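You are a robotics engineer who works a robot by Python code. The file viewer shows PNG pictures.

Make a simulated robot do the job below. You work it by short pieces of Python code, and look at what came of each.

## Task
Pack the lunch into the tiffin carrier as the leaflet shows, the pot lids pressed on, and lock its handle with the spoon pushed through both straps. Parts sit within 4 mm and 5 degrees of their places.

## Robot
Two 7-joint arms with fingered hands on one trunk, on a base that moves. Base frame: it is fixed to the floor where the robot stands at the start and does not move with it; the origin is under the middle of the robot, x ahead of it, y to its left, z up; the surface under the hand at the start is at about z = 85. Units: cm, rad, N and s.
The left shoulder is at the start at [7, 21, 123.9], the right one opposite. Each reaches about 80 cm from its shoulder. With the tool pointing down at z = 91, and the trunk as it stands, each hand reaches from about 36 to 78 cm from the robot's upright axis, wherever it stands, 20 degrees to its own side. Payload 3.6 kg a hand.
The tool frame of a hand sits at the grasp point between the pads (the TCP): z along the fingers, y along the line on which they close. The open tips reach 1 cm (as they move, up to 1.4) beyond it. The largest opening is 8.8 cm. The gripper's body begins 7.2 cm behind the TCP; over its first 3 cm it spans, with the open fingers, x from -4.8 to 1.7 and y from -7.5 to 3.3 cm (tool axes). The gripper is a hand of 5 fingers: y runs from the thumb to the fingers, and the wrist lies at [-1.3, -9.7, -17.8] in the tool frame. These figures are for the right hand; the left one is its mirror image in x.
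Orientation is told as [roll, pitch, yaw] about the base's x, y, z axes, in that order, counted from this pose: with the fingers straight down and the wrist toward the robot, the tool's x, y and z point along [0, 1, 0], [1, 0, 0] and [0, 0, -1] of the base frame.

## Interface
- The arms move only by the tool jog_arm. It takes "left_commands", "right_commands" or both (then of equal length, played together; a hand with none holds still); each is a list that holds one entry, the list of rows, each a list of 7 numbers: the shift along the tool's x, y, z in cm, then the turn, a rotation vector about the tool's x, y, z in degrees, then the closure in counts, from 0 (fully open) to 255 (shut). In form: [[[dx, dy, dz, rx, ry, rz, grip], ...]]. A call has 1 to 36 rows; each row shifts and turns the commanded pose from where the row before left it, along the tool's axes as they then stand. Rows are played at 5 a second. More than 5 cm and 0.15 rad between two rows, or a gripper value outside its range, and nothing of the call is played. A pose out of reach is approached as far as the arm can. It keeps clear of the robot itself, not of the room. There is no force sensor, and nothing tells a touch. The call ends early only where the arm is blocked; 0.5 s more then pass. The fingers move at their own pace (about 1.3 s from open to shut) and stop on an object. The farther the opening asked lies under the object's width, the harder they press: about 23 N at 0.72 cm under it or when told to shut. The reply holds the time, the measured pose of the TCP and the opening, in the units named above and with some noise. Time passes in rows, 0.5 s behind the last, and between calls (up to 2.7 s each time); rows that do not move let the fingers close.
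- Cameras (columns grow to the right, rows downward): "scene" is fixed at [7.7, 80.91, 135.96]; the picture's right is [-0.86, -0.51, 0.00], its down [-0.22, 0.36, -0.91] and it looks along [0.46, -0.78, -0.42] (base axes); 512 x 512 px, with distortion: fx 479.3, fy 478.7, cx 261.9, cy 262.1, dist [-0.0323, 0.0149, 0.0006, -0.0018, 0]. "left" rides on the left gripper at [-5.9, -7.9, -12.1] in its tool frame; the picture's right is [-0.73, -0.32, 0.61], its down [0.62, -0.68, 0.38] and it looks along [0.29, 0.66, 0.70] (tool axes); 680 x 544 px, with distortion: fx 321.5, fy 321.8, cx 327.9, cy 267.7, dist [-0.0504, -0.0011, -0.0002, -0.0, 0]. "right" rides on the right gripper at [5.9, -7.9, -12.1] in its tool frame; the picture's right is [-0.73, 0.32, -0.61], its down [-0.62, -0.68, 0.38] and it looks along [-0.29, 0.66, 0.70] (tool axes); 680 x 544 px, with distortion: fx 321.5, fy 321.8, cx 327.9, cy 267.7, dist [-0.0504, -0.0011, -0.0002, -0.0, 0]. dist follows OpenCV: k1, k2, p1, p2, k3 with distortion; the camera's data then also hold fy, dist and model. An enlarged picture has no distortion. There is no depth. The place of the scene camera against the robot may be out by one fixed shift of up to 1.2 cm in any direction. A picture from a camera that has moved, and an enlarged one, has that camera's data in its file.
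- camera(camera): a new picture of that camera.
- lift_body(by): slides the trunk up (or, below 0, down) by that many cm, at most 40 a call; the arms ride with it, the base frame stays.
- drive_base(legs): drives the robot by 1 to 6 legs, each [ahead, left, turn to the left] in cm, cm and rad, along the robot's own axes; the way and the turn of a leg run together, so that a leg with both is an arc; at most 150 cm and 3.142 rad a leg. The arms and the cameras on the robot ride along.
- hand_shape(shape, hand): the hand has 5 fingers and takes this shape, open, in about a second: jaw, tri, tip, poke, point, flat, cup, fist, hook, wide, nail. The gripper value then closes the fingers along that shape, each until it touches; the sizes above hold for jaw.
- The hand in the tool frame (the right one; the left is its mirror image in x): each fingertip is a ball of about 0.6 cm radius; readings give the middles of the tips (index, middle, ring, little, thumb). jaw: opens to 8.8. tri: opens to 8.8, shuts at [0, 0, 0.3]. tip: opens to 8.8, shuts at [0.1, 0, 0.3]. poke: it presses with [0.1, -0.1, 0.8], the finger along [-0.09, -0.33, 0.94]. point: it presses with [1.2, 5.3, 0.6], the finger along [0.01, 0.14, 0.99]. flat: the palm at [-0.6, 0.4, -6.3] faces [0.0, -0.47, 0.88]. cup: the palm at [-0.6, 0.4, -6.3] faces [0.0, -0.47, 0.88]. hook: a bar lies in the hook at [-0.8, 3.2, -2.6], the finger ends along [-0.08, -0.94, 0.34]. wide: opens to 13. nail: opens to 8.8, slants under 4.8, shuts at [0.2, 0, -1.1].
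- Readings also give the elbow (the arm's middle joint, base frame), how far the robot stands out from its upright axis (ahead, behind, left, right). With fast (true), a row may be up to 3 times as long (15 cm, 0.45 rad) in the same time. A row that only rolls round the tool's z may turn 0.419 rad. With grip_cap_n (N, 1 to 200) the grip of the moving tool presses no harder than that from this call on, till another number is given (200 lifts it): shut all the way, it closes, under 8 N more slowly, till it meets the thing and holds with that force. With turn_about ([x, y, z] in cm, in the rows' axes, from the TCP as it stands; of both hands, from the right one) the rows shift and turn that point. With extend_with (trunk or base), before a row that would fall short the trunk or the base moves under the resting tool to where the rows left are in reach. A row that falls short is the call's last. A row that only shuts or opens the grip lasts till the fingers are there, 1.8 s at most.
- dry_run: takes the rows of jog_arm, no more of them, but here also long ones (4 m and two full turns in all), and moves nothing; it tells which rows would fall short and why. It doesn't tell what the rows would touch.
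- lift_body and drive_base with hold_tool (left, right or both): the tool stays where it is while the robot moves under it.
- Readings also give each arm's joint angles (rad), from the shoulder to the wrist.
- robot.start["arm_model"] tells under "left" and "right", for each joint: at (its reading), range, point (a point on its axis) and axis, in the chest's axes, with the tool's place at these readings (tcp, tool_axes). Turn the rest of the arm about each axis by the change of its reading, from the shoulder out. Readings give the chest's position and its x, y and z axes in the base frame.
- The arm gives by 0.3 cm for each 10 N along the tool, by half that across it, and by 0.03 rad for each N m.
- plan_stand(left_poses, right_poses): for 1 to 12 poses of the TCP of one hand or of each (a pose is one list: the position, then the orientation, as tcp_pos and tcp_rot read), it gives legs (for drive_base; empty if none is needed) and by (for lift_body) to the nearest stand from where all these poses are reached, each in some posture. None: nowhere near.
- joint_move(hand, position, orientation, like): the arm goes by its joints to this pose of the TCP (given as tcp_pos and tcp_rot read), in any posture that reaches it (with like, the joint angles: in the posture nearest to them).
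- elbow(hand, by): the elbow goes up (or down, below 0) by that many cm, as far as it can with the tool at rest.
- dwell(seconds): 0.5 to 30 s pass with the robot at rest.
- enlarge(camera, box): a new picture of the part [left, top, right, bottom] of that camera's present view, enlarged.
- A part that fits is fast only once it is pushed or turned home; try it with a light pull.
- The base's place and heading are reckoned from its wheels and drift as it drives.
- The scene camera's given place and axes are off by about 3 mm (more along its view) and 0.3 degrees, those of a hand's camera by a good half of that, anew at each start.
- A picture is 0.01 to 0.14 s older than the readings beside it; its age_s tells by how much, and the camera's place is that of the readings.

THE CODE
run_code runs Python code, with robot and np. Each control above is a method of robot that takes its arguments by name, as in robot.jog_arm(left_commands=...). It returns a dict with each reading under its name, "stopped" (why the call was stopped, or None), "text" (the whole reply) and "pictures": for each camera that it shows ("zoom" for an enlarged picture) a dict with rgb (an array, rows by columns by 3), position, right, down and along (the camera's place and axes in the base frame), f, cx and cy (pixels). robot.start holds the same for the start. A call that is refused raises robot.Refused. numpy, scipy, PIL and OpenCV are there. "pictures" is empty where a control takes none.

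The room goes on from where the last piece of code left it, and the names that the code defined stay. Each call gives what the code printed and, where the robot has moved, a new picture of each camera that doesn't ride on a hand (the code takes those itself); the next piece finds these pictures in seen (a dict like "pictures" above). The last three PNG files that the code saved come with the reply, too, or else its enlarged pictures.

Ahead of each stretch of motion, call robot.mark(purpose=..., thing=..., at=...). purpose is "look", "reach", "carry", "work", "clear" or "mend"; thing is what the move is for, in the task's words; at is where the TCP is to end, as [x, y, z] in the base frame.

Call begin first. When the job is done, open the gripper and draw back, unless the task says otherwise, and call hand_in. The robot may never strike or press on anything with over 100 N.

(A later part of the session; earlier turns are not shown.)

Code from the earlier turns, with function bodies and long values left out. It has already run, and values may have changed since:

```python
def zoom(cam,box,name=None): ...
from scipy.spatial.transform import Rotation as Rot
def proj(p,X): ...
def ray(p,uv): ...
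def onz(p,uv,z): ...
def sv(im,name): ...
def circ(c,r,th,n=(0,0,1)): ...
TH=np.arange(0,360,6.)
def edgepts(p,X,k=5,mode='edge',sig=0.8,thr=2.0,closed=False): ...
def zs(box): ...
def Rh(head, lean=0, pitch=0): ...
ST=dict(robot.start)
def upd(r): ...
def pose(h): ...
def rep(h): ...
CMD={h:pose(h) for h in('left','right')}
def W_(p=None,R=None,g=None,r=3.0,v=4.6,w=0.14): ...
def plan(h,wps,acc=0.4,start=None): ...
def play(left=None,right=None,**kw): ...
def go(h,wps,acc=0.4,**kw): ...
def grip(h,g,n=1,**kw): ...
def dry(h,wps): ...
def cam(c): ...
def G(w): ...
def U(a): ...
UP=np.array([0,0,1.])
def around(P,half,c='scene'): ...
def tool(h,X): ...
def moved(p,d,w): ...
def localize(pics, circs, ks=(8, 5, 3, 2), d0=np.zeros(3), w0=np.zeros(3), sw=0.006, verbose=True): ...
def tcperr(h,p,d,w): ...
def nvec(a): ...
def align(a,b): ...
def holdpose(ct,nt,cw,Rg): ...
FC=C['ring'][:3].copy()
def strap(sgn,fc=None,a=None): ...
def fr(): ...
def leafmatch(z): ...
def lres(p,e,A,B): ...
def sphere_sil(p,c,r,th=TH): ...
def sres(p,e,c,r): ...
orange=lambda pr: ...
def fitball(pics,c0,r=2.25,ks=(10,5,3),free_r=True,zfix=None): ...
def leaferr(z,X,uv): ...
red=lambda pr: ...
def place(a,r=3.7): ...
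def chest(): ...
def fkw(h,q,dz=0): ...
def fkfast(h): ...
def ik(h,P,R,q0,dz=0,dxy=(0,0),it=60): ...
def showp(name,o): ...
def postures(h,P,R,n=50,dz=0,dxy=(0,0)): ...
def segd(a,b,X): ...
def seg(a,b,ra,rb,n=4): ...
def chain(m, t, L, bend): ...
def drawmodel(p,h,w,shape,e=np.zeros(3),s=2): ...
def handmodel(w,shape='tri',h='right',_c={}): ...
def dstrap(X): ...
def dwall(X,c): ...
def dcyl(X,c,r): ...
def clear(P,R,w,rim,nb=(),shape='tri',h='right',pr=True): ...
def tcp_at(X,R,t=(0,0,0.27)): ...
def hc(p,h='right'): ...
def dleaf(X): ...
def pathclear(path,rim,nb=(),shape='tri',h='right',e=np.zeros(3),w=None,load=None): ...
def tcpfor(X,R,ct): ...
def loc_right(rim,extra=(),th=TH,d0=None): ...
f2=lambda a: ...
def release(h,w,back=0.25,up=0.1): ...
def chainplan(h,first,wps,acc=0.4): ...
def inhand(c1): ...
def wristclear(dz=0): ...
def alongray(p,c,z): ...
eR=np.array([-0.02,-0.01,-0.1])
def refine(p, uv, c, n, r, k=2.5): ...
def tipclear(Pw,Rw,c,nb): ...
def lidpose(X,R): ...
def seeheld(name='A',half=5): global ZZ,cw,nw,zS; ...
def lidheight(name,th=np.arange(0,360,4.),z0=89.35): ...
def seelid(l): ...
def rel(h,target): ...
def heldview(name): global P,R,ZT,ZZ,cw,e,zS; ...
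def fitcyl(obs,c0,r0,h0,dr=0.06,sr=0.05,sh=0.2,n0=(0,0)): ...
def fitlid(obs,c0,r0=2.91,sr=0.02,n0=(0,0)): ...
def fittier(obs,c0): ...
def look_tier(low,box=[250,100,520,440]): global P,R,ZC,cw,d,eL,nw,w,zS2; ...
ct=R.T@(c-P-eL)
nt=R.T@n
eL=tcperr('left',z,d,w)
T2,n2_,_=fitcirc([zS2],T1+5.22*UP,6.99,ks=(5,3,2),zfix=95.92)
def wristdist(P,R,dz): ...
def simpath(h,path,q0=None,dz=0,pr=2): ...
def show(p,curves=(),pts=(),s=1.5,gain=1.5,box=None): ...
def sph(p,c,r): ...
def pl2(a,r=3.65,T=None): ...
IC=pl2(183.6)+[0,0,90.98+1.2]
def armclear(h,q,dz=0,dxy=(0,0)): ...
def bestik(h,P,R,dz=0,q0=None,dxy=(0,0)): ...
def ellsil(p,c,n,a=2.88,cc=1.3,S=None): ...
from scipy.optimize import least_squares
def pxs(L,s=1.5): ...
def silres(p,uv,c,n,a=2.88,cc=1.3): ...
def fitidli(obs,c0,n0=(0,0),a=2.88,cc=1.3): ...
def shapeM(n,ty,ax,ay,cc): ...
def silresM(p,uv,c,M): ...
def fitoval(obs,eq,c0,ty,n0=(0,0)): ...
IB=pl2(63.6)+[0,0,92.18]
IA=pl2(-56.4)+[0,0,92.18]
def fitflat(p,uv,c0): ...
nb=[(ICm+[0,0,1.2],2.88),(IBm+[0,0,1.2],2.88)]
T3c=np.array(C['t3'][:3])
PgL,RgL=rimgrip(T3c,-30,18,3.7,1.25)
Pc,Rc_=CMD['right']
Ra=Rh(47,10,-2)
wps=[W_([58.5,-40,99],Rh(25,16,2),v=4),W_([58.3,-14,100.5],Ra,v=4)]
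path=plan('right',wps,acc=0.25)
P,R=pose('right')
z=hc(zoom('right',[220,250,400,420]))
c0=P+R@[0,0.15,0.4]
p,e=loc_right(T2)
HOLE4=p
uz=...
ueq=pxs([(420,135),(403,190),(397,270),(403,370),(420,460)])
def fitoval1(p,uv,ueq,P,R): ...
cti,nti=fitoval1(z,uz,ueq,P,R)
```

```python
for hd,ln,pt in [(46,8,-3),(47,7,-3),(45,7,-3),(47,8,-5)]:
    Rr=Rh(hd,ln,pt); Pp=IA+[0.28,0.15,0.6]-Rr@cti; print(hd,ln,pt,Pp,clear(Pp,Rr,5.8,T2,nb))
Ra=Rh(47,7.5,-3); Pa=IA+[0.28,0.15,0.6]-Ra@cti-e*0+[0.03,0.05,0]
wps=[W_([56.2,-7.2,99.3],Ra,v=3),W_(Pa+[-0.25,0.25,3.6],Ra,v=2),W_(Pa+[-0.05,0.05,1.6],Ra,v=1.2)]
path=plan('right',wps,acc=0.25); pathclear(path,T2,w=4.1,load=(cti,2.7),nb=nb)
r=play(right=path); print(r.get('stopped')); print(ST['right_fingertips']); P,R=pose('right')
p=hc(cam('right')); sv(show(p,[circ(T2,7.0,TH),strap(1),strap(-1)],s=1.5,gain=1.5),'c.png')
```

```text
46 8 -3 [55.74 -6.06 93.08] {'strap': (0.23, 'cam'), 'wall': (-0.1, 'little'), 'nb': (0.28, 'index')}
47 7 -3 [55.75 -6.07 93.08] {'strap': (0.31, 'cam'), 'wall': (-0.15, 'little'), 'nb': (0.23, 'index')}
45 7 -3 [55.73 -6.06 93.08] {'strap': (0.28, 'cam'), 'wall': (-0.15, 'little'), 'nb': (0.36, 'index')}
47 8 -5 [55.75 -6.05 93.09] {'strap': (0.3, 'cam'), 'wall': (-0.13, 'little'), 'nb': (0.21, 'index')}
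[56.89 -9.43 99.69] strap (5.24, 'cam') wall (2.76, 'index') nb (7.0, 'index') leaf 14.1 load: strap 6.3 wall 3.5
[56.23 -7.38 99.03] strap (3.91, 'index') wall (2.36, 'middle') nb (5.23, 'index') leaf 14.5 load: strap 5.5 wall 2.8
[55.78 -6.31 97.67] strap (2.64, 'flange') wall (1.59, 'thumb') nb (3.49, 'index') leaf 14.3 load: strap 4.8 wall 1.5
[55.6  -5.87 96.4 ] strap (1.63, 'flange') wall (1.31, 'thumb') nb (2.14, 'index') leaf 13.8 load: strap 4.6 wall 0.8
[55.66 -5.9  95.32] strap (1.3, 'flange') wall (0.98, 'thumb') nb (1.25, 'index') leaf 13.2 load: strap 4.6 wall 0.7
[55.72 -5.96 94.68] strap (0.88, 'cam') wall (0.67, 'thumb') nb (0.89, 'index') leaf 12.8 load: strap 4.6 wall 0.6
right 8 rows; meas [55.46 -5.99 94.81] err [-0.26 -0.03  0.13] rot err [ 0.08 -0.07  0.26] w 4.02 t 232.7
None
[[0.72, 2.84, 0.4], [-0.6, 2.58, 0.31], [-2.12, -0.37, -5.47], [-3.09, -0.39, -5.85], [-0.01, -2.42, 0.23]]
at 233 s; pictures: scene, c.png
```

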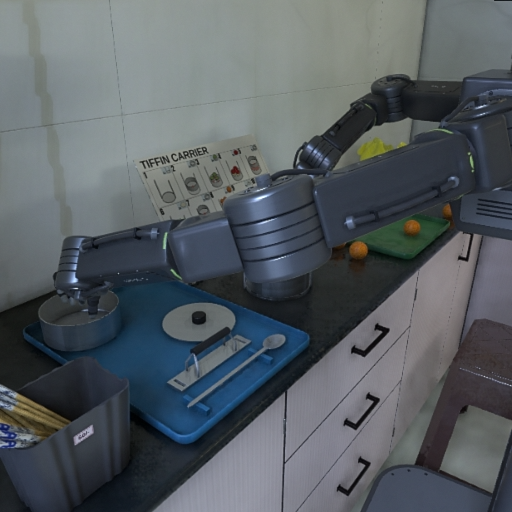

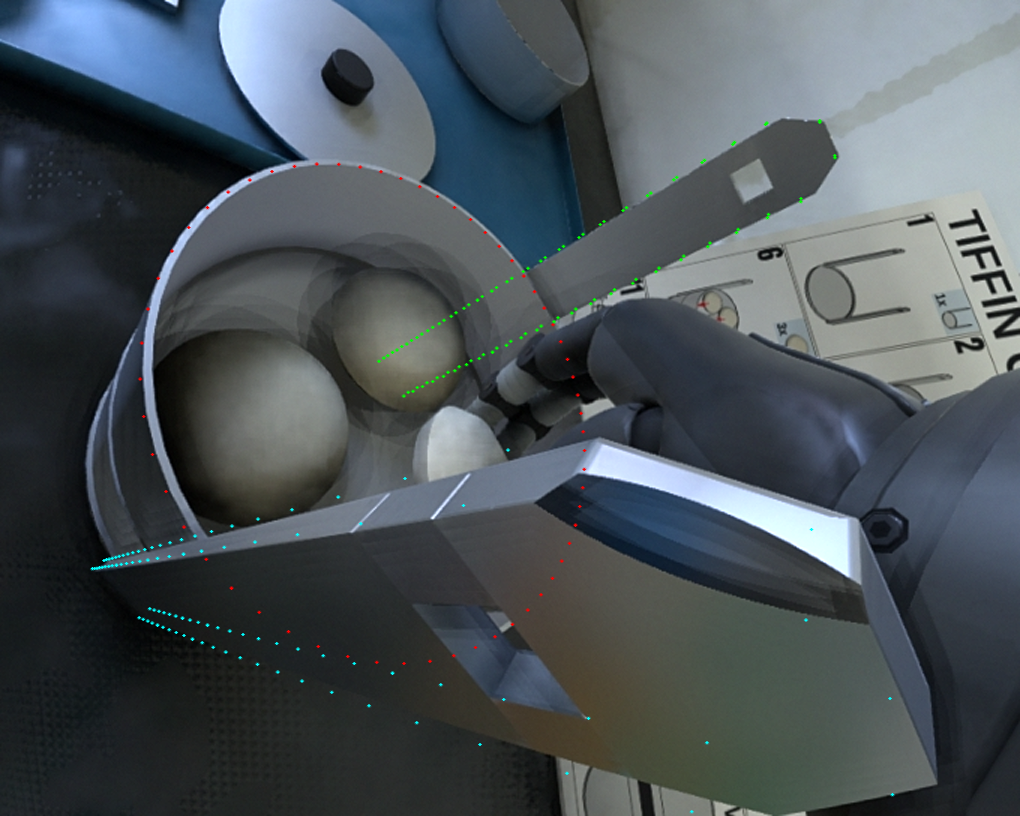

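```python
for dx in (-0.25,-0.1,0): print(clear(Pa+[dx,0,0.1],Ra,5.8,T2,nb))
r=go('right',[W_(Pa+[0.05,0,0.0],Ra,v=0.7)]); print(r.get('stopped'))
if not r.get('stopped'):
    robot.mark(purpose='clear',thing='third idli',at=[58.3,-14,100.5])
    Pc,Rcc=CMD['right']
    first=[(Pc,Rcc,G(5.0)),(Pc,Rcc,G(5.8)),(Pc,Rcc,G(5.8)),(Pc+[0,0,0.1],Rcc,G(5.8))]
    path=chainplan('right',first,[W_(Pc+[-0.1,0.1,3.3],v=1.4),W_([56.2,-7.2,99.3],v=2.5),W_([58.3,-14,100.5],v=3.5)])
    r=play(right=path); rep('right')
    p,e=loc_right(T2)
    sv(show(p,[circ(IC,2.88,TH),circ(T2,7.0,TH),circ(IB,2.88,TH),circ(IA,2.88,TH),strap(1),strap(-1)],s=1.5,gain=1.5),'a.png')
```

```text
{'strap': (0.43, 'cam'), 'wall': (0.02, 'little'), 'nb': (0.08, 'index')}
{'strap': (0.38, 'cam'), 'wall': (-0.01, 'little'), 'nb': (0.17, 'index')}
{'strap': (0.36, 'cam'), 'wall': (-0.02, 'little'), 'nb': (0.24, 'index')}
right 3 rows; meas [55.6  -6.18 93.12] err [-0.22 -0.17  0.04] rot err [0.73 0.03 0.64] w 4.02 t 233.9
None
right 11 rows; meas [ 58.11 -14.31 100.41] err [-0.19 -0.31 -0.09] rot err [-0.05  0.21  0.2 ] w 5.71 t 238.0
right pos [ 58.11 -14.31 100.41] rpy [-7.39  3.15 46.81] w 5.71 q [ 1.72  0.72 -1.93  1.95  1.15 -0.81  0.57] elb [ 38.34 -45.16 127.18] t 238.0
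cam shift [ 0.2  -0.17 -0.05] turn deg [-0.13  0.21 -0.  ] n 55 med 0.361688583389956
tcp err [ 0.16 -0.2  -0.09]
at 238 s; pictures: scene, a.png
```

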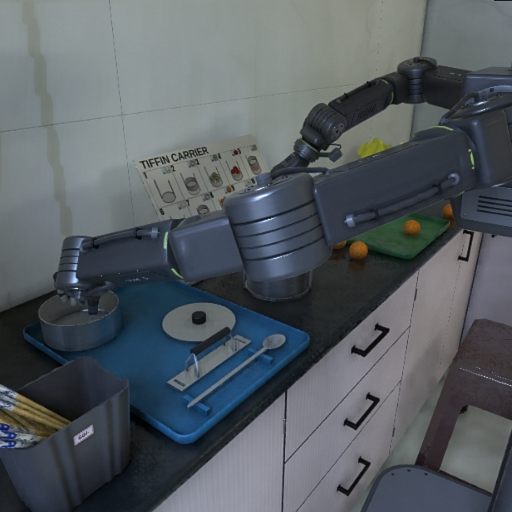

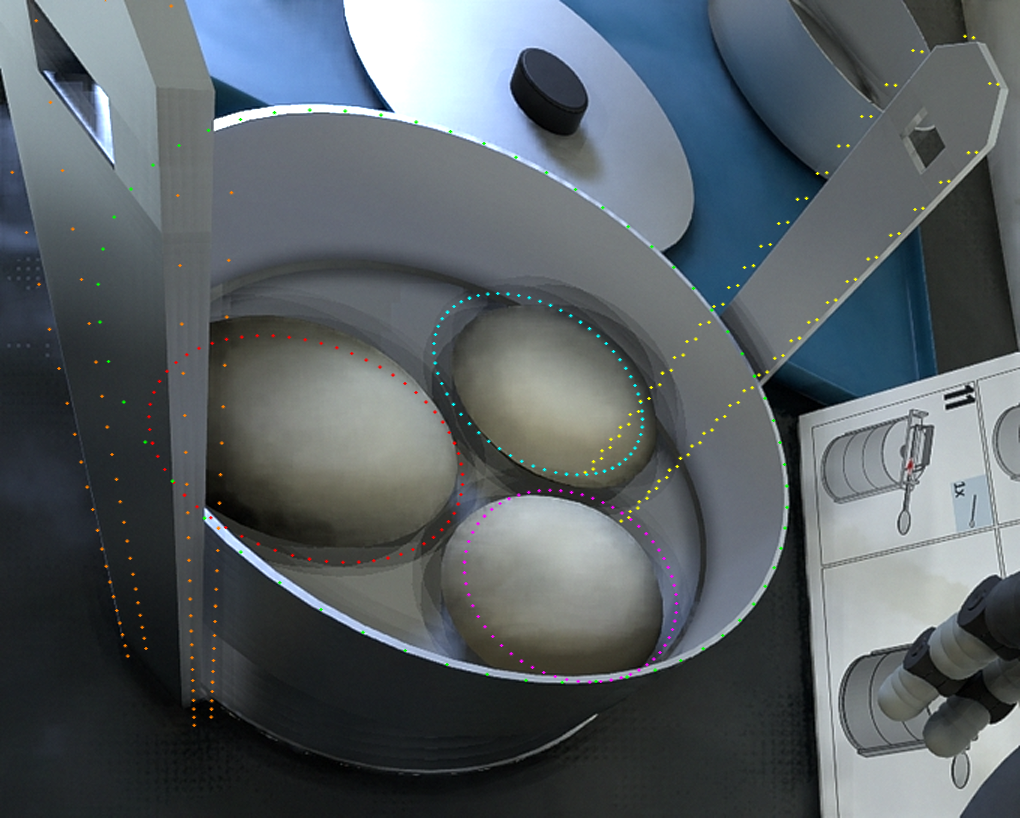

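```python
HOLE5raw=hc(cam('right'))
print(HOLE4['position'],HOLE5raw['position'])
```

```text
[ 47.36 -14.01 111.88] [ 47.75 -14.26 112.28]
at 238 s; pictures: none, as the robot has not moved
```

```python
dR=np.array([0.01,-0.02,0.03]); wR=np.radians([-0.13,0.11,0])
H5=moved(hc(around(T2,9.5,'right')),dR,wR)
LID=np.array([58.49,19.72,85.73])
for q in (HOLE4,H5):
    ee=edgepts(q,circ(LID,7.06,np.arange(0,360,3)),5,'edge'); X=onz(q,ee,85.73); rr=np.linalg.norm(X[:,:2]-LID[:2],axis=1); ok=np.abs(rr-7.06)<0.35
    f_=least_squares(lambda c: np.linalg.norm(X[ok,:2]-c,axis=1)-7.06,LID[:2],loss='cauchy',f_scale=0.03); print('lid',f_.x,ok.sum())
ee=edgepts(H5,circ(T2+[-0.15,0.2,0],6.99,np.arange(0,360,3)),8,'ridge'); X=onz(H5,ee,95.92)
f_=least_squares(lambda c: np.linalg.norm(X[:,:2]-c,axis=1)-6.99,T2[:2],loss='cauchy',f_scale=0.03); print('T2',f_.x,len(X),np.median(np.abs(f_.fun)))
T2n=np.r_[f_.x,95.92]
FCn=FC+(T2n-T2)
sv(show(H5,[circ(T2n,7.0,TH),strap(1,FCn,31),strap(-1,FCn,31)],s=1.5,gain=1.5),'a.png')
s=zs([235,262,325,312]); sv(show(s,[circ(FCn,7.25,TH),strap(1,FCn,31),strap(-1,FCn,31)],s=1.5,gain=1.8),'b.png')
```

```text
lid [58.27 19.54] 33
lid [58.38 19.67] 56
T2 [53.51 -2.59] 97 0.02609642273063173
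at 238 s; pictures: a.png, b.png
```

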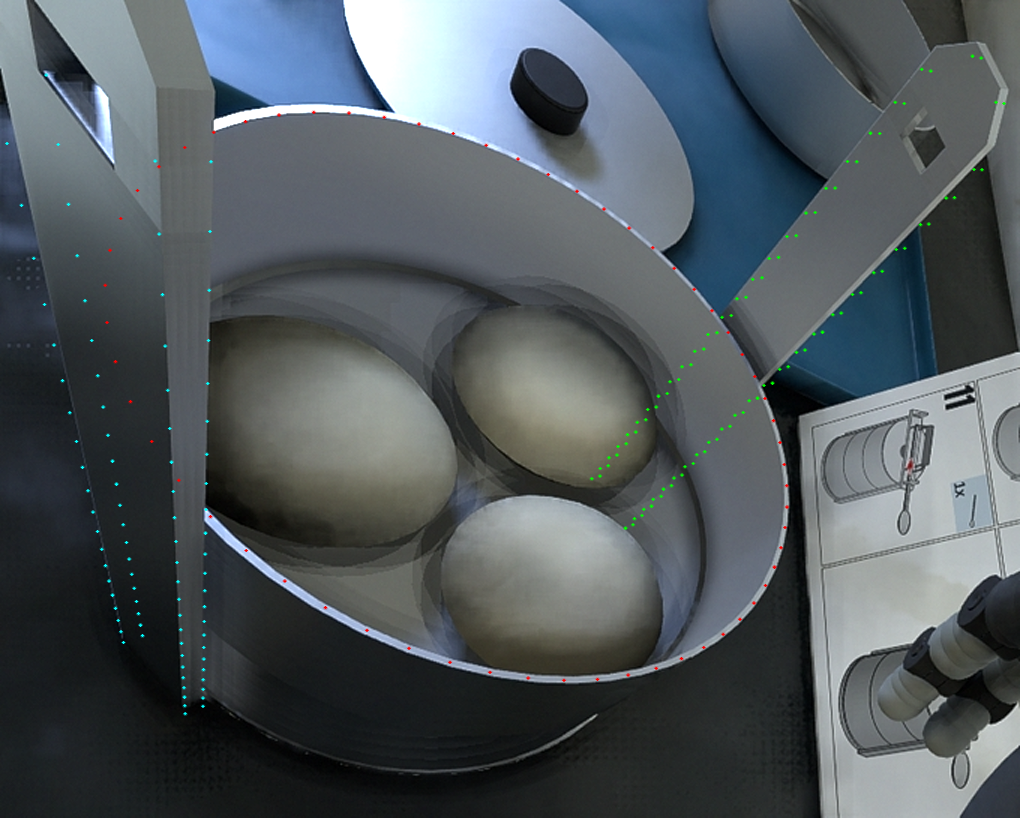

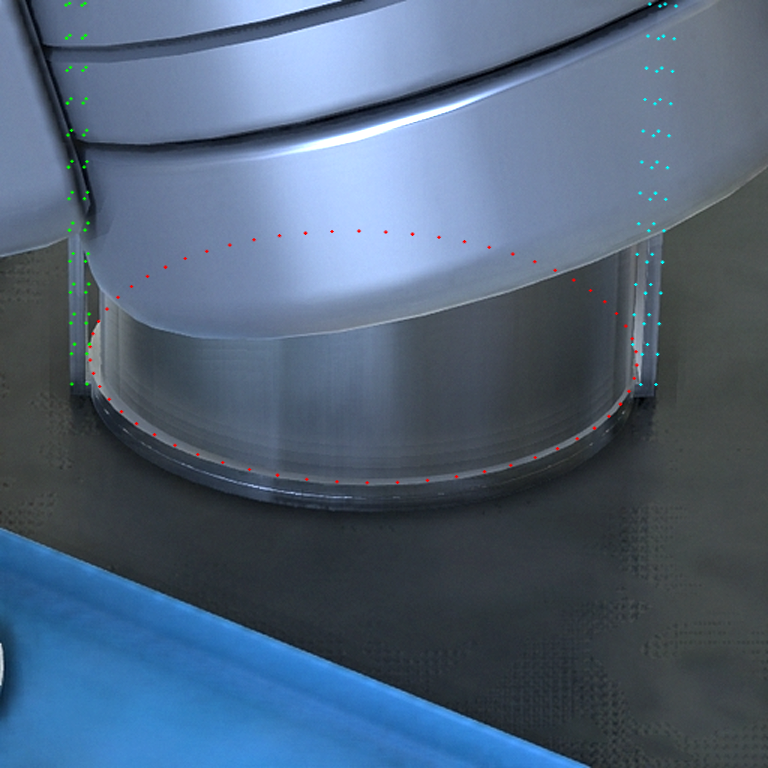

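```python
def edgeres(p,uv,A,B):
    a,b=proj(p,np.array([A,B])); t=(b-a)/np.linalg.norm(b-a); return (uv-a)@np.array([t[1],-t[0]])
def sp(sg,rr,lat,z,fc,a): return np.r_[(fc+U(a)*sg*rr+U(a+90)*lat)[:2],z]
# strap edges in H5: far inner left, far inner right, near outer right(-lat), near inner right(-lat), near outer left
E5=[(1,7.3,1.15,pxs([(735,297),(830,178),(925,58)])),(1,7.3,-1.15,pxs([(772,372),(880,258),(985,148)])),(-1,7.7,-1.15,pxs([(183,700),(172,420),(160,200)])),(-1,7.3,-1.15,pxs([(204,690),(207,420),(213,130)])),(-1,7.7,1.15,pxs([(122,645),(62,370),(10,130)]))]
fn=lambda x: np.concatenate([edgeres(H5,uv,sp(sg,rr,lat,90,np.r_[x[:2],0],x[2]),sp(sg,rr,lat,104,np.r_[x[:2],0],x[2])) for sg,rr,lat,uv in E5])
f_=least_squares(fn,[53.45,-2.63,31.5]); print(f_.x,f_.fun)
ICm=fitflat(H5,pxs([(225,318),(280,317),(350,335),(410,375),(448,425),(456,470),(435,515),(385,542),(320,545),(250,520)]),IC+[0,0,.05])
IBm=fitflat(H5,pxs([(455,360),(470,320),(515,305),(570,315),(620,350),(652,405),(655,445),(625,480),(580,486),(520,460),(470,410)]),IB+[0,0,.05])
IAm=fitflat(H5,pxs([(441,590),(455,540),(490,505),(535,495),(590,510),(635,550),(662,605),(657,645),(450,635),(470,662)]),IA+[0,0,.05])
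for X in (IAm,IBm,ICm):
    v=X-T2n; print('r %.2f ang rel strap %.1f'%(np.hypot(*v[:2]),(np.degrees(np.arctan2(v[1],v[0]))-f_.x[2])%360))
```

```text
[53.46 -2.47 31.04] [-0.83 -0.76 -0.28 -0.27  0.66  1.17  1.39 -0.77 -0.22 -0.47  0.59 -0.13  2.31  0.63 -1.07]
[49.7  -2.48] [-0.25  0.56] 0.04611097605155514
[55.54  0.36] [ 0.32 -0.09] 0.06619404564786742
[54.9  -6.14] [-0.72 -0.28] 0.07484623786764719
r 3.81 ang rel strap 260.4
r 3.59 ang rel strap 24.4
r 3.81 ang rel strap 147.3
at 238 s; pictures: none, as the robot has not moved
```

```python
AS=31.3; FC=np.array([53.47,-2.55,85.44]); T2=T2n.copy()
hd=86; Rt=Rh(hd,0,3); Pt=T2-6.97*U(hd)-0.75*UP-Rt@np.array([0,0,0.3])
print(Pt)
wps=[W_(Pt+[0.3,-0.3,3.3],Rt,G(2.4),v=3),W_(Pt+[0,0,1.6],Rt,v=1.5)]
path=plan('right',wps); pathclear(path,T2); print(clear(Pt,Rt,2.4,T2,[(X+[0,0,1.3],2.88) for X in (IAm,IBm,ICm)]))
dr=dry('right',wps+[W_(Pt,Rt)])
robot.mark(purpose='mend',thing='second tier with the idlis',at=list(np.round(Pt,1)))
r=go('right',wps); rep('right')
p,e=loc_right(T2); P,R=pose('right')
sv(show(p,[circ(T2,7.0,TH),strap(1),strap(-1)]+[circ(X,2.88,TH) for X in (IAm,IBm,ICm)],s=1.5,gain=1.5),'a.png')
```

```text
[53.02 -9.56 95.47]
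[ 55.88 -11.99  99.66] strap (7.14, 'palm') wall (2.82, 'index') nb (9, '') leaf 15.2
[ 55.   -11.25  99.35] strap (6.03, 'palm') wall (2.58, 'middle') nb (9, '') leaf 15.8
[ 54.14 -10.54  99.05] strap (4.99, 'index') wall (2.39, 'middle') nb (9, '') leaf 16.5
[ 53.54 -10.05  98.85] strap (4.25, 'index') wall (2.38, 'middle') nb (9, '') leaf 17.0
[53.17 -9.71 97.92] strap (3.81, 'index') wall (1.77, 'middle') nb (9, '') leaf 16.9
[53.02 -9.56 97.07] strap (3.64, 'index') wall (1.26, 'thumb') nb (9, '') leaf 16.6
{'strap': (3.64, 'index'), 'wall': (1.06, 'thumb'), 'nb': (1.13, 'middle')}
10 x 1 every row is in reach
right fingertips at the last pose, as now bent (base frame): [[52.4, -6.1, 95.4], [53.8, -6.2, 95.4], [54.9, -10.5, 100.1], [55.9, -10.8, 100.6], [52.6, -13.2, 95.1]]
right 9 rows; meas [52.92 -9.66 97.07] err [-0.1 -0.1  0. ] rot err [-0.12  0.29  0.19] w 2.49 t 240.4
right pos [52.92 -9.66 97.07] rpy [ 0.29 -2.86 86.17] w 2.49 q [ 1.55  0.7  -1.84  1.83  1.86 -0.68 -0.58] elb [ 38.92 -45.   122.27] t 240.4
cam shift [ 0.11 -0.05 -0.25] turn deg [ 0.12  0.17 -0.  ] n 30 med 0.23481198750754945
tcp err [ 0.07 -0.03 -0.25]
at 240 s; pictures: scene, a.png
```

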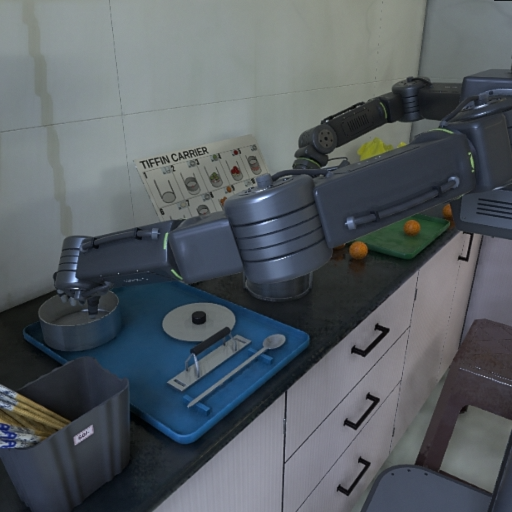

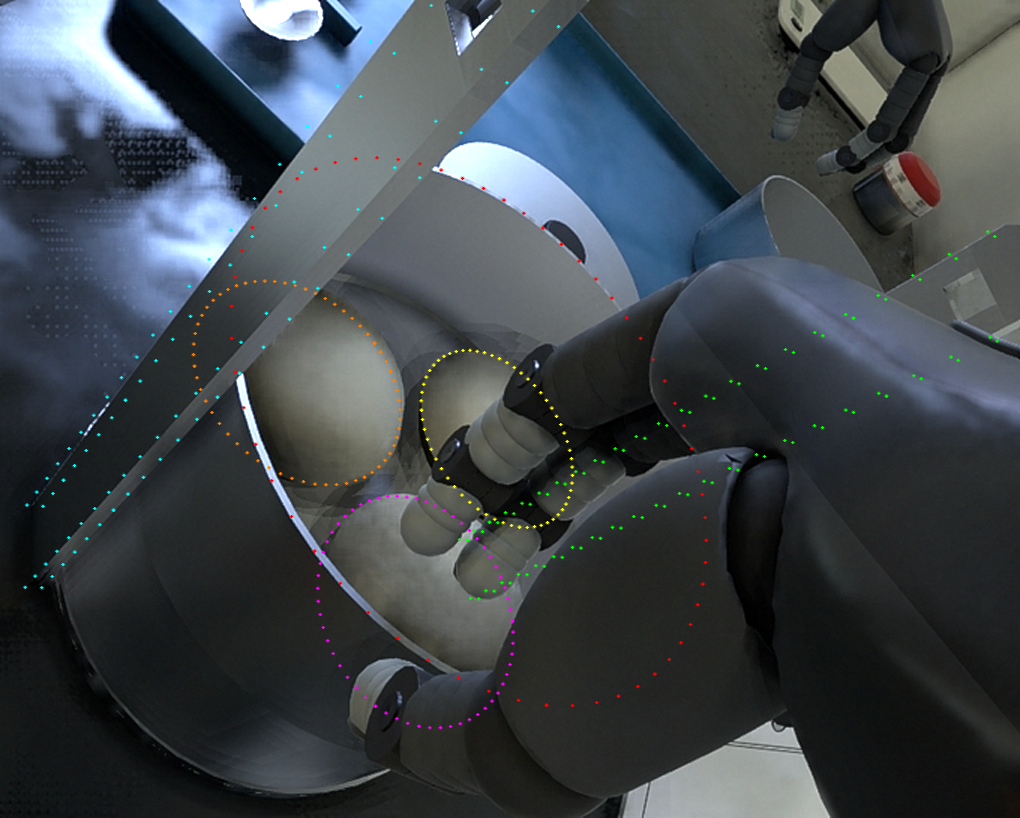

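```python
Pcmd=np.array([53.02,-9.46,95.5])
r=go('right',[W_(Pcmd,Rt,v=1.0)])
r=grip('right',255,grip_cap_n=10); rep('right')
Pc,Rc_=CMD['right']; ax=T2-e
def rotz(a): return Rot.from_rotvec([0,0,np.radians(a)]).as_matrix()
path=[(ax+rotz(a)@(Pc-ax)+[0,0,0.03],rotz(a)@Rc_,255) for a in (1.2,3.2,5.3,6.8)]
r=play(right=path); rep('right')
r=grip('right',G(2.2))
p,e=loc_right(T2); P,R=pose('right')
sv(show(p,[circ(T2,7.0,TH),strap(1),strap(-1)]+[circ(pl2(AS+a)+[0,0,92.2],2.88,TH) for a in (270,30,150)],s=1.5,gain=1.5),'a.png')
```

```text
right 3 rows; meas [52.93 -9.62 95.43] err [-0.09 -0.16 -0.07] rot err [-0.12  0.29  0.19] w 2.49 t 241.4
right 1 rows; meas [52.95 -9.61 95.42] err [-0.07 -0.15 -0.08] rot err [-0.12  0.29  0.19] w 0.0 t 243.6
right pos [52.95 -9.61 95.42] rpy [ 0.29 -2.86 86.17] w 0.0 q [ 1.51  0.69 -1.84  1.81  1.84 -0.65 -0.59] elb [ 38.7  -44.42 121.54] t 243.6
right 4 rows; meas [53.59 -9.56 95.49] err [-0.25 -0.1  -0.04] rot err [-0.31  0.1  -0.03] w 0.0 t 244.8
right pos [53.59 -9.56 95.49] rpy [ 0.11 -2.69 92.76] w 0.0 q [ 1.47  0.67 -1.78  1.72  1.95 -0.76 -0.81] elb [ 39.3  -43.62 120.65] t 244.8
right 1 rows; meas [53.54 -9.55 95.51] err [-0.3  -0.09 -0.02] rot err [-0.31  0.1  -0.03] w 2.26 t 246.4
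cam shift [-0.11  0.11 -0.24] turn deg [-0.02 -0.01  0.  ] n 30 med 0.4344121676472764
tcp err [-0.11  0.11 -0.24]
at 246 s; pictures: scene, a.png
```

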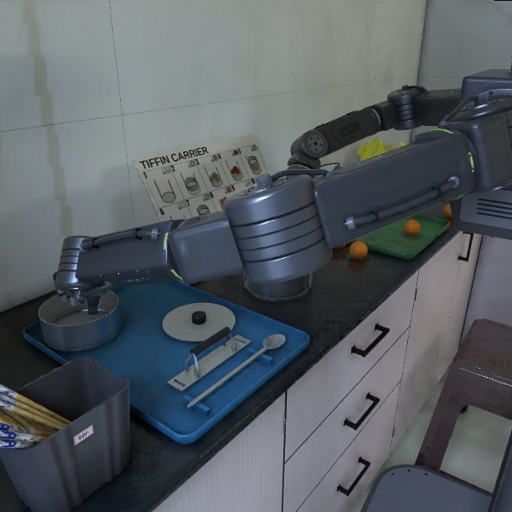

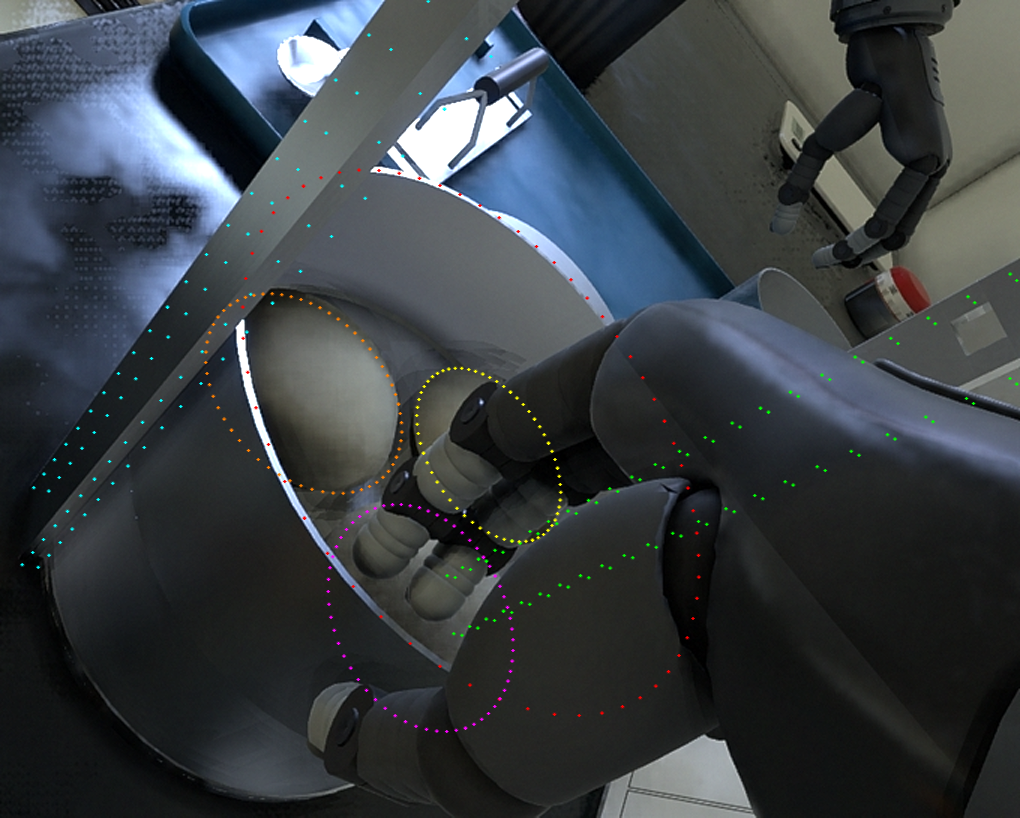

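```python
robot.mark(purpose='clear',thing='second tier with the idlis',at=[56.5,-17.5,102])
Pc,Rc_=CMD['right']
r=go('right',[W_(Pc+[-0.2,0,3],v=2),W_([56.5,-17.5,102],Rh(60,6,-2),G(6.4),v=3.5)]); rep('right')
p,e=loc_right(T2); P,R=pose('right'); H6=p
sv(show(p,[circ(T2,7.0,TH),strap(1),strap(-1)]+[circ(pl2(AS+a)+[0,0,92.2],2.88,TH) for a in (270,30,150)],s=1.5,gain=1.5),'a.png')
s=zs([235,262,325,312]); sv(show(s,fr(),s=1.5,gain=1.8),'b.png')
```

```text
right 8 rows; meas [ 56.36 -17.67 101.97] err [-0.14 -0.17 -0.03] rot err [ 0.22  0.19 -0.04] w 6.38 t 248.7
right pos [ 56.36 -17.67 101.97] rpy [-5.73  1.89 59.76] w 6.38 q [ 1.76  0.88 -1.94  1.98  1.44 -0.71  0.08] elb [ 35.17 -48.88 127.3 ] t 248.7
cam shift [-0.03 -0.05 -0.04] turn deg [0.05 0.11 0.  ] n 54 med 0.28676748369583815
tcp err [-0.05 -0.04 -0.05]
at 249 s; pictures: scene, a.png, b.png
```

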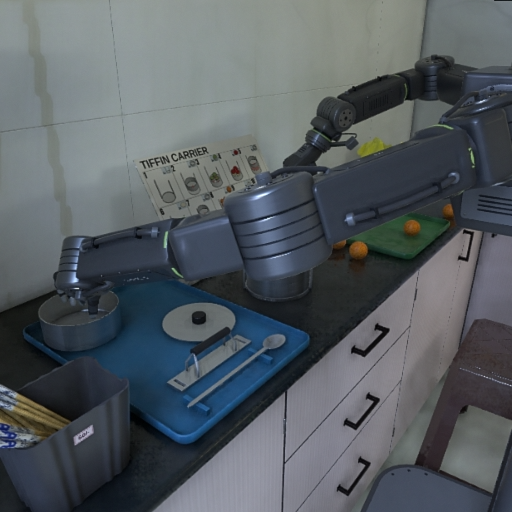

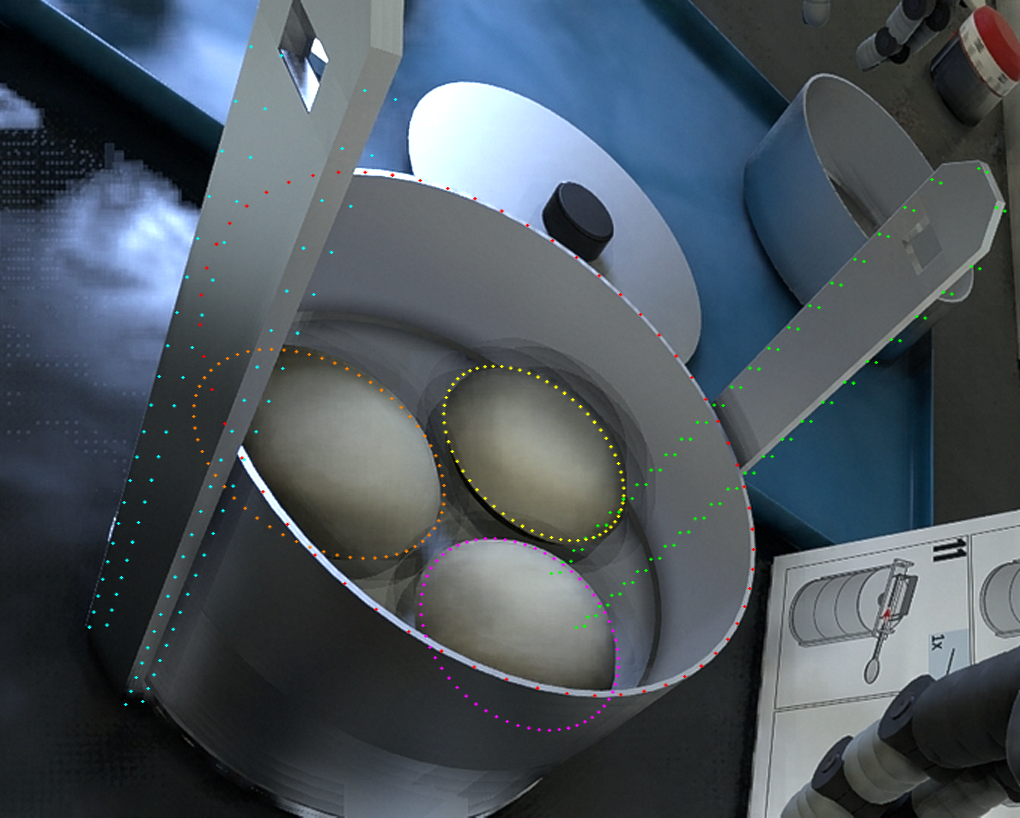

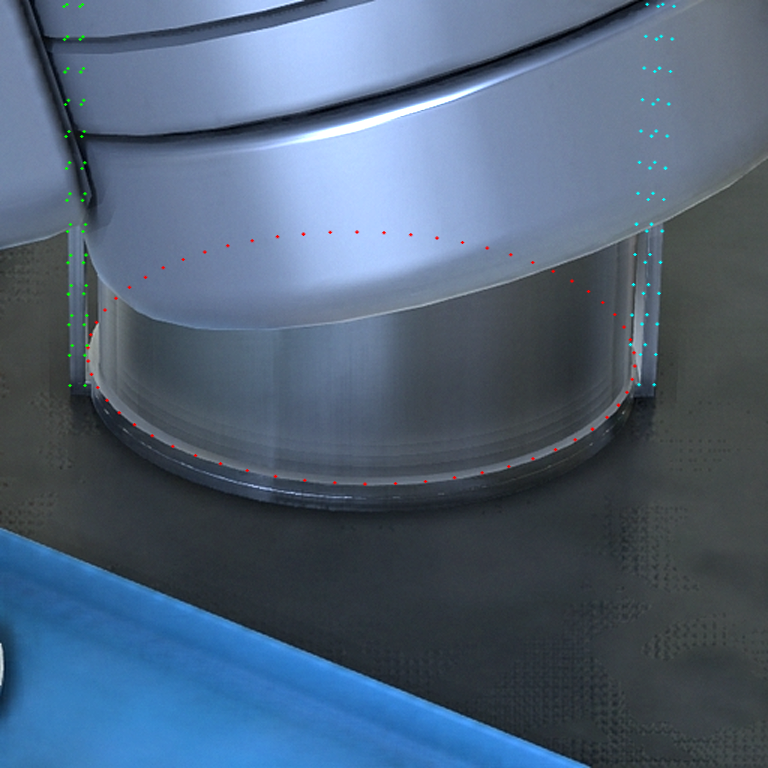

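```python
zl=around(T3c,9.5,'left')
d,w=localize([zl],[(T3c,6.99,'ridge',TH)],ks=(12,6,3,2),d0=eL,sw=0.004)
e3=tcperr('left',zl,d,w); print(e3); P,R=pose('left')
sv(show(moved(zl,d,w),[circ(T3c,6.99,TH)]+[sph(zl,P+e3+R@np.array(t),0.6) for t in ST['left_fingertips']],s=1.5,gain=1.5),'a.png')
s=around(T3c+[-3,1,0],10); sv(show(s,[circ(T3c,6.99,TH)]+[sph(s,P+e3+R@np.array(t),0.6) for t in ST['left_fingertips']],s=1.5,gain=1.5),'b.png')
```

```text
cam shift [ 0.04  0.51 -0.24] turn deg [-0.26 -0.14  0.01] n 38 med 0.19501872516528815
[ 0.06  0.47 -0.2 ]
at 249 s; pictures: a.png, b.png
```

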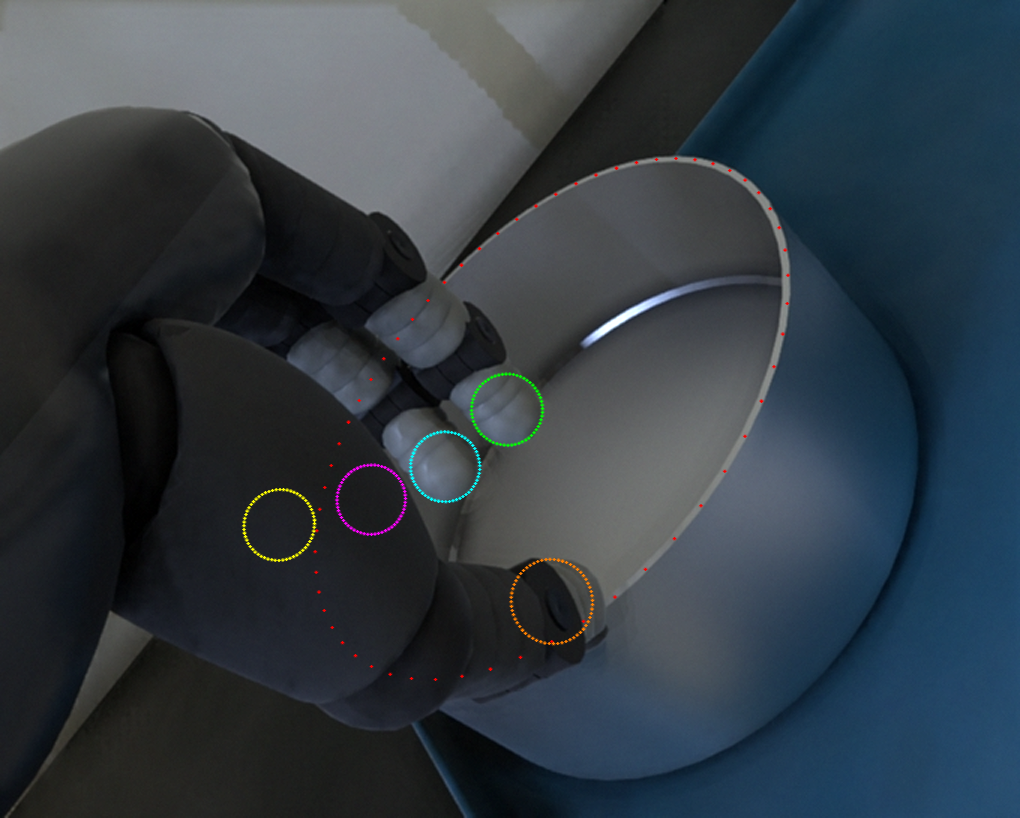

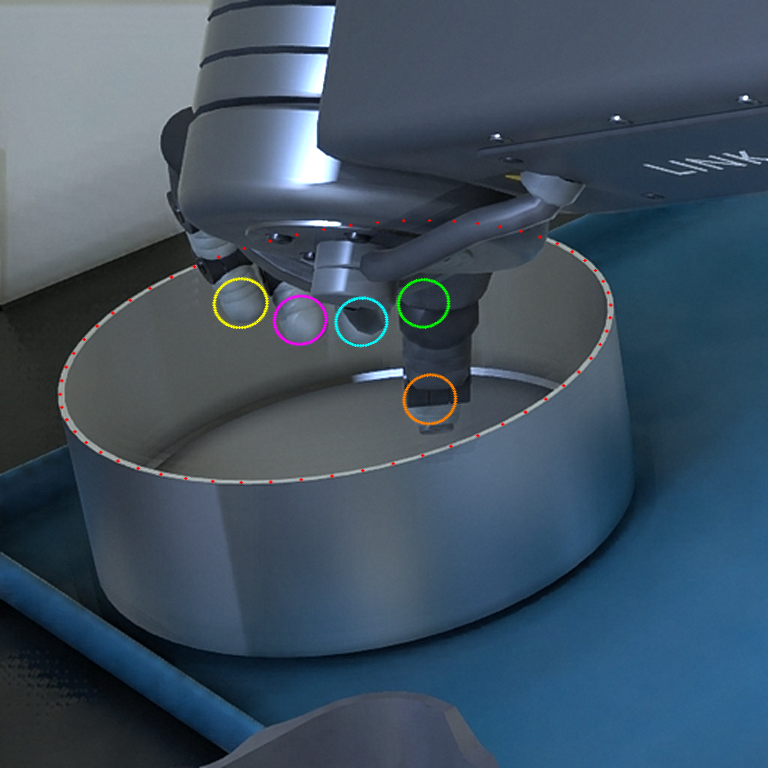

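```python
robot.mark(purpose='reach',thing='third tier',at=[68.9,35.3,87.5])
eL3=np.array([0.02,0.42,-0.2]); tg=PgL-eL3
r=go('left',[W_(tg+[0,0.14,0.1],RgL,v=1.8)]); print(r.get('stopped'))
r=grip('left',255,grip_cap_n=200); rep('left'); print(ST['left_fingertips'])
robot.mark(purpose='carry',thing='third tier',at=[49.5,3.2,97.9])
Pc,Rc_=CMD['left']
r=go('left',[W_(Pc+[-0.6,-0.6,4.5],v=1.6)]); rep('left'); P,R=pose('left')
cw=P+eL3+R@ct; nw=R@nt; print(cw,nw)
zl=around(cw,9.5,'left'); zlm=moved(zl,d,w); s=around(cw-[0,0,2],10)
cc=[circ(cw,6.99,TH,nw),circ(cw-5.2*nw,7.06,TH,nw)]
sv(show(zlm,cc,s=1.5,gain=1.5),'a.png'); sv(show(s,cc,s=1.5,gain=1.5),'b.png')
```

```text
left 5 rows; meas [68.95 35.12 87.55] err [ 0.07 -0.3  -0.06] rot err [-0.2   0.19 -0.17] w 2.04 t 250.2
None
left 1 rows; meas [68.96 35.3  87.61] err [ 0.08 -0.12  0.  ] rot err [-0.16  0.37 -0.3 ] w 0.0 t 252.4
left pos [68.96 35.3  87.61] rpy [ -0.34 -17.76 -30.19] w 0.0 q [ 0.96  0.97 -1.28  0.93  2.45 -0.57 -1.31] elb [ 30.1   39.07 112.76] t 252.4
[[-0.44, 0.75, 0.34], [0.98, 0.31, 0.29], [2.3, 0.26, 0.03], [3.59, 1.05, -1.12], [-0.24, -0.3, 0.21]]
left 4 rows; meas [68.27 34.81 91.93] err [-0.01 -0.01 -0.18] rot err [-0.16  0.37 -0.3 ] w 0.0 t 253.7
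left pos [68.27 34.81 91.93] rpy [ -0.34 -17.76 -30.19] w 0.0 q [ 1.04  1.09 -1.34  1.13  2.34 -0.53 -1.12] elb [ 28.28  41.02 115.68] t 253.7
[74.77 33.38 95.18] [-0.02 -0.    1.  ]
at 254 s; pictures: scene, a.png, b.png
```

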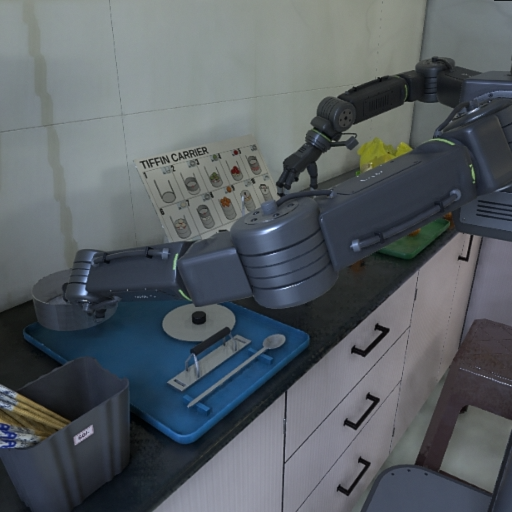

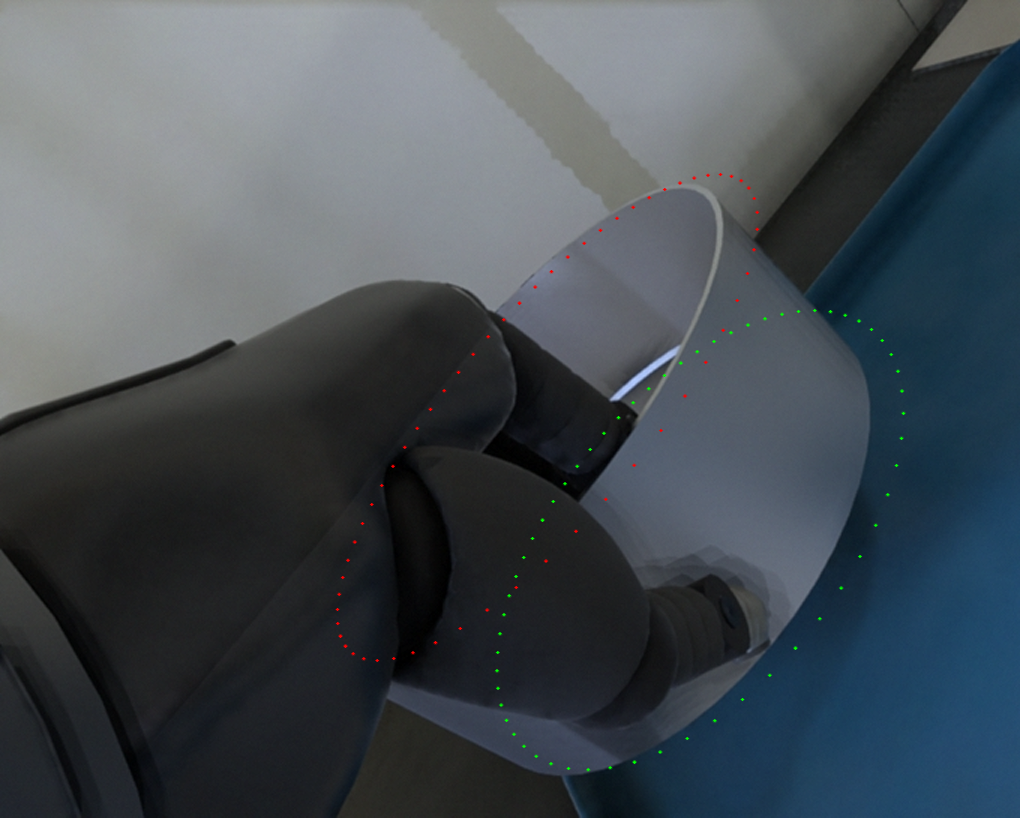

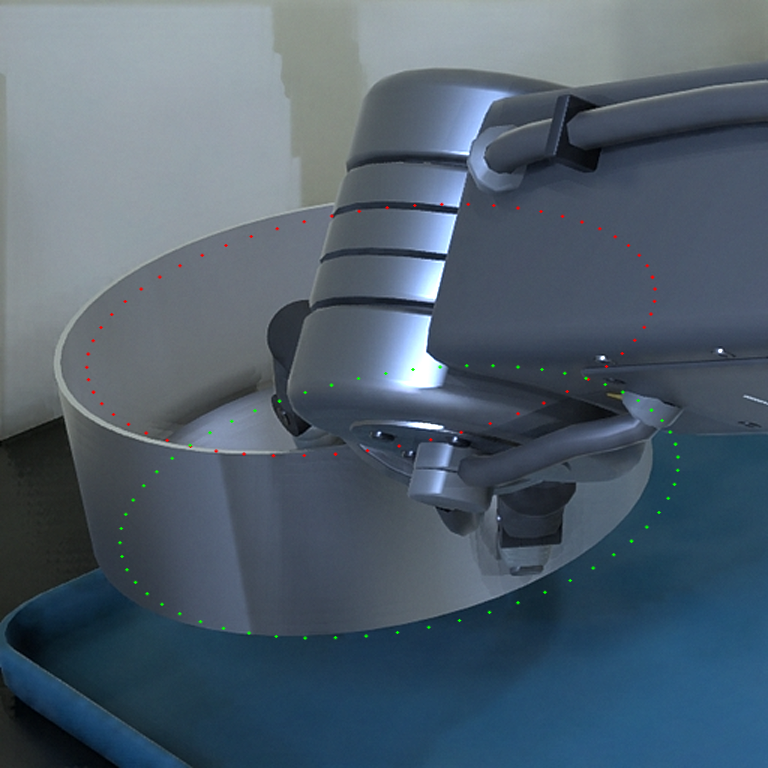

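```python
ob=[(zlm,pxs([(520,293),(560,252),(610,212),(650,192),(682,186),(705,192),(718,215),(716,255),(703,305),(680,355),(655,392)]),pxs([(868,400),(862,470),(835,545),(795,615),(720,700),(650,750),(580,774)])),
    (s,pxs([(330,204),(250,222),(170,254),(100,300),(62,345),(62,385),(95,420),(160,445),(240,453),(320,452)]),pxs([(140,607),(210,630),(300,635),(400,624),(480,600),(560,568),(620,525)]))]
c_,n_,r_,h_=fittier(ob,cw); print(c_,n_,r_,h_)
ct=R.T@(c_-P-eL3); nt=R.T@n_; print(ct,nt)
cc=[circ(c_,6.99,TH,n_),circ(c_-5.2*n_,7.06,TH,n_)]
sv(show(zlm,cc,s=1.5,gain=1.5),'a.png'); sv(show(s,cc,s=1.5,gain=1.5),'b.png')
```

```text
cyl [75.17 33.93 95.42] tilt [-0.86  0.4 ] r,h [6.98 5.19] res 0.9689535655516
cyl [75.19 33.92 95.43] tilt [-1.    0.24] r,h [6.98 5.2 ] res 0.8253835023302158
[75.19 33.92 95.43] [-0.02  0.    1.  ] 6.98191458796116 5.200815399733012
[ 2.33  7.44 -1.52] [-0.01  0.29 -0.96]
at 254 s; pictures: a.png, b.png
```

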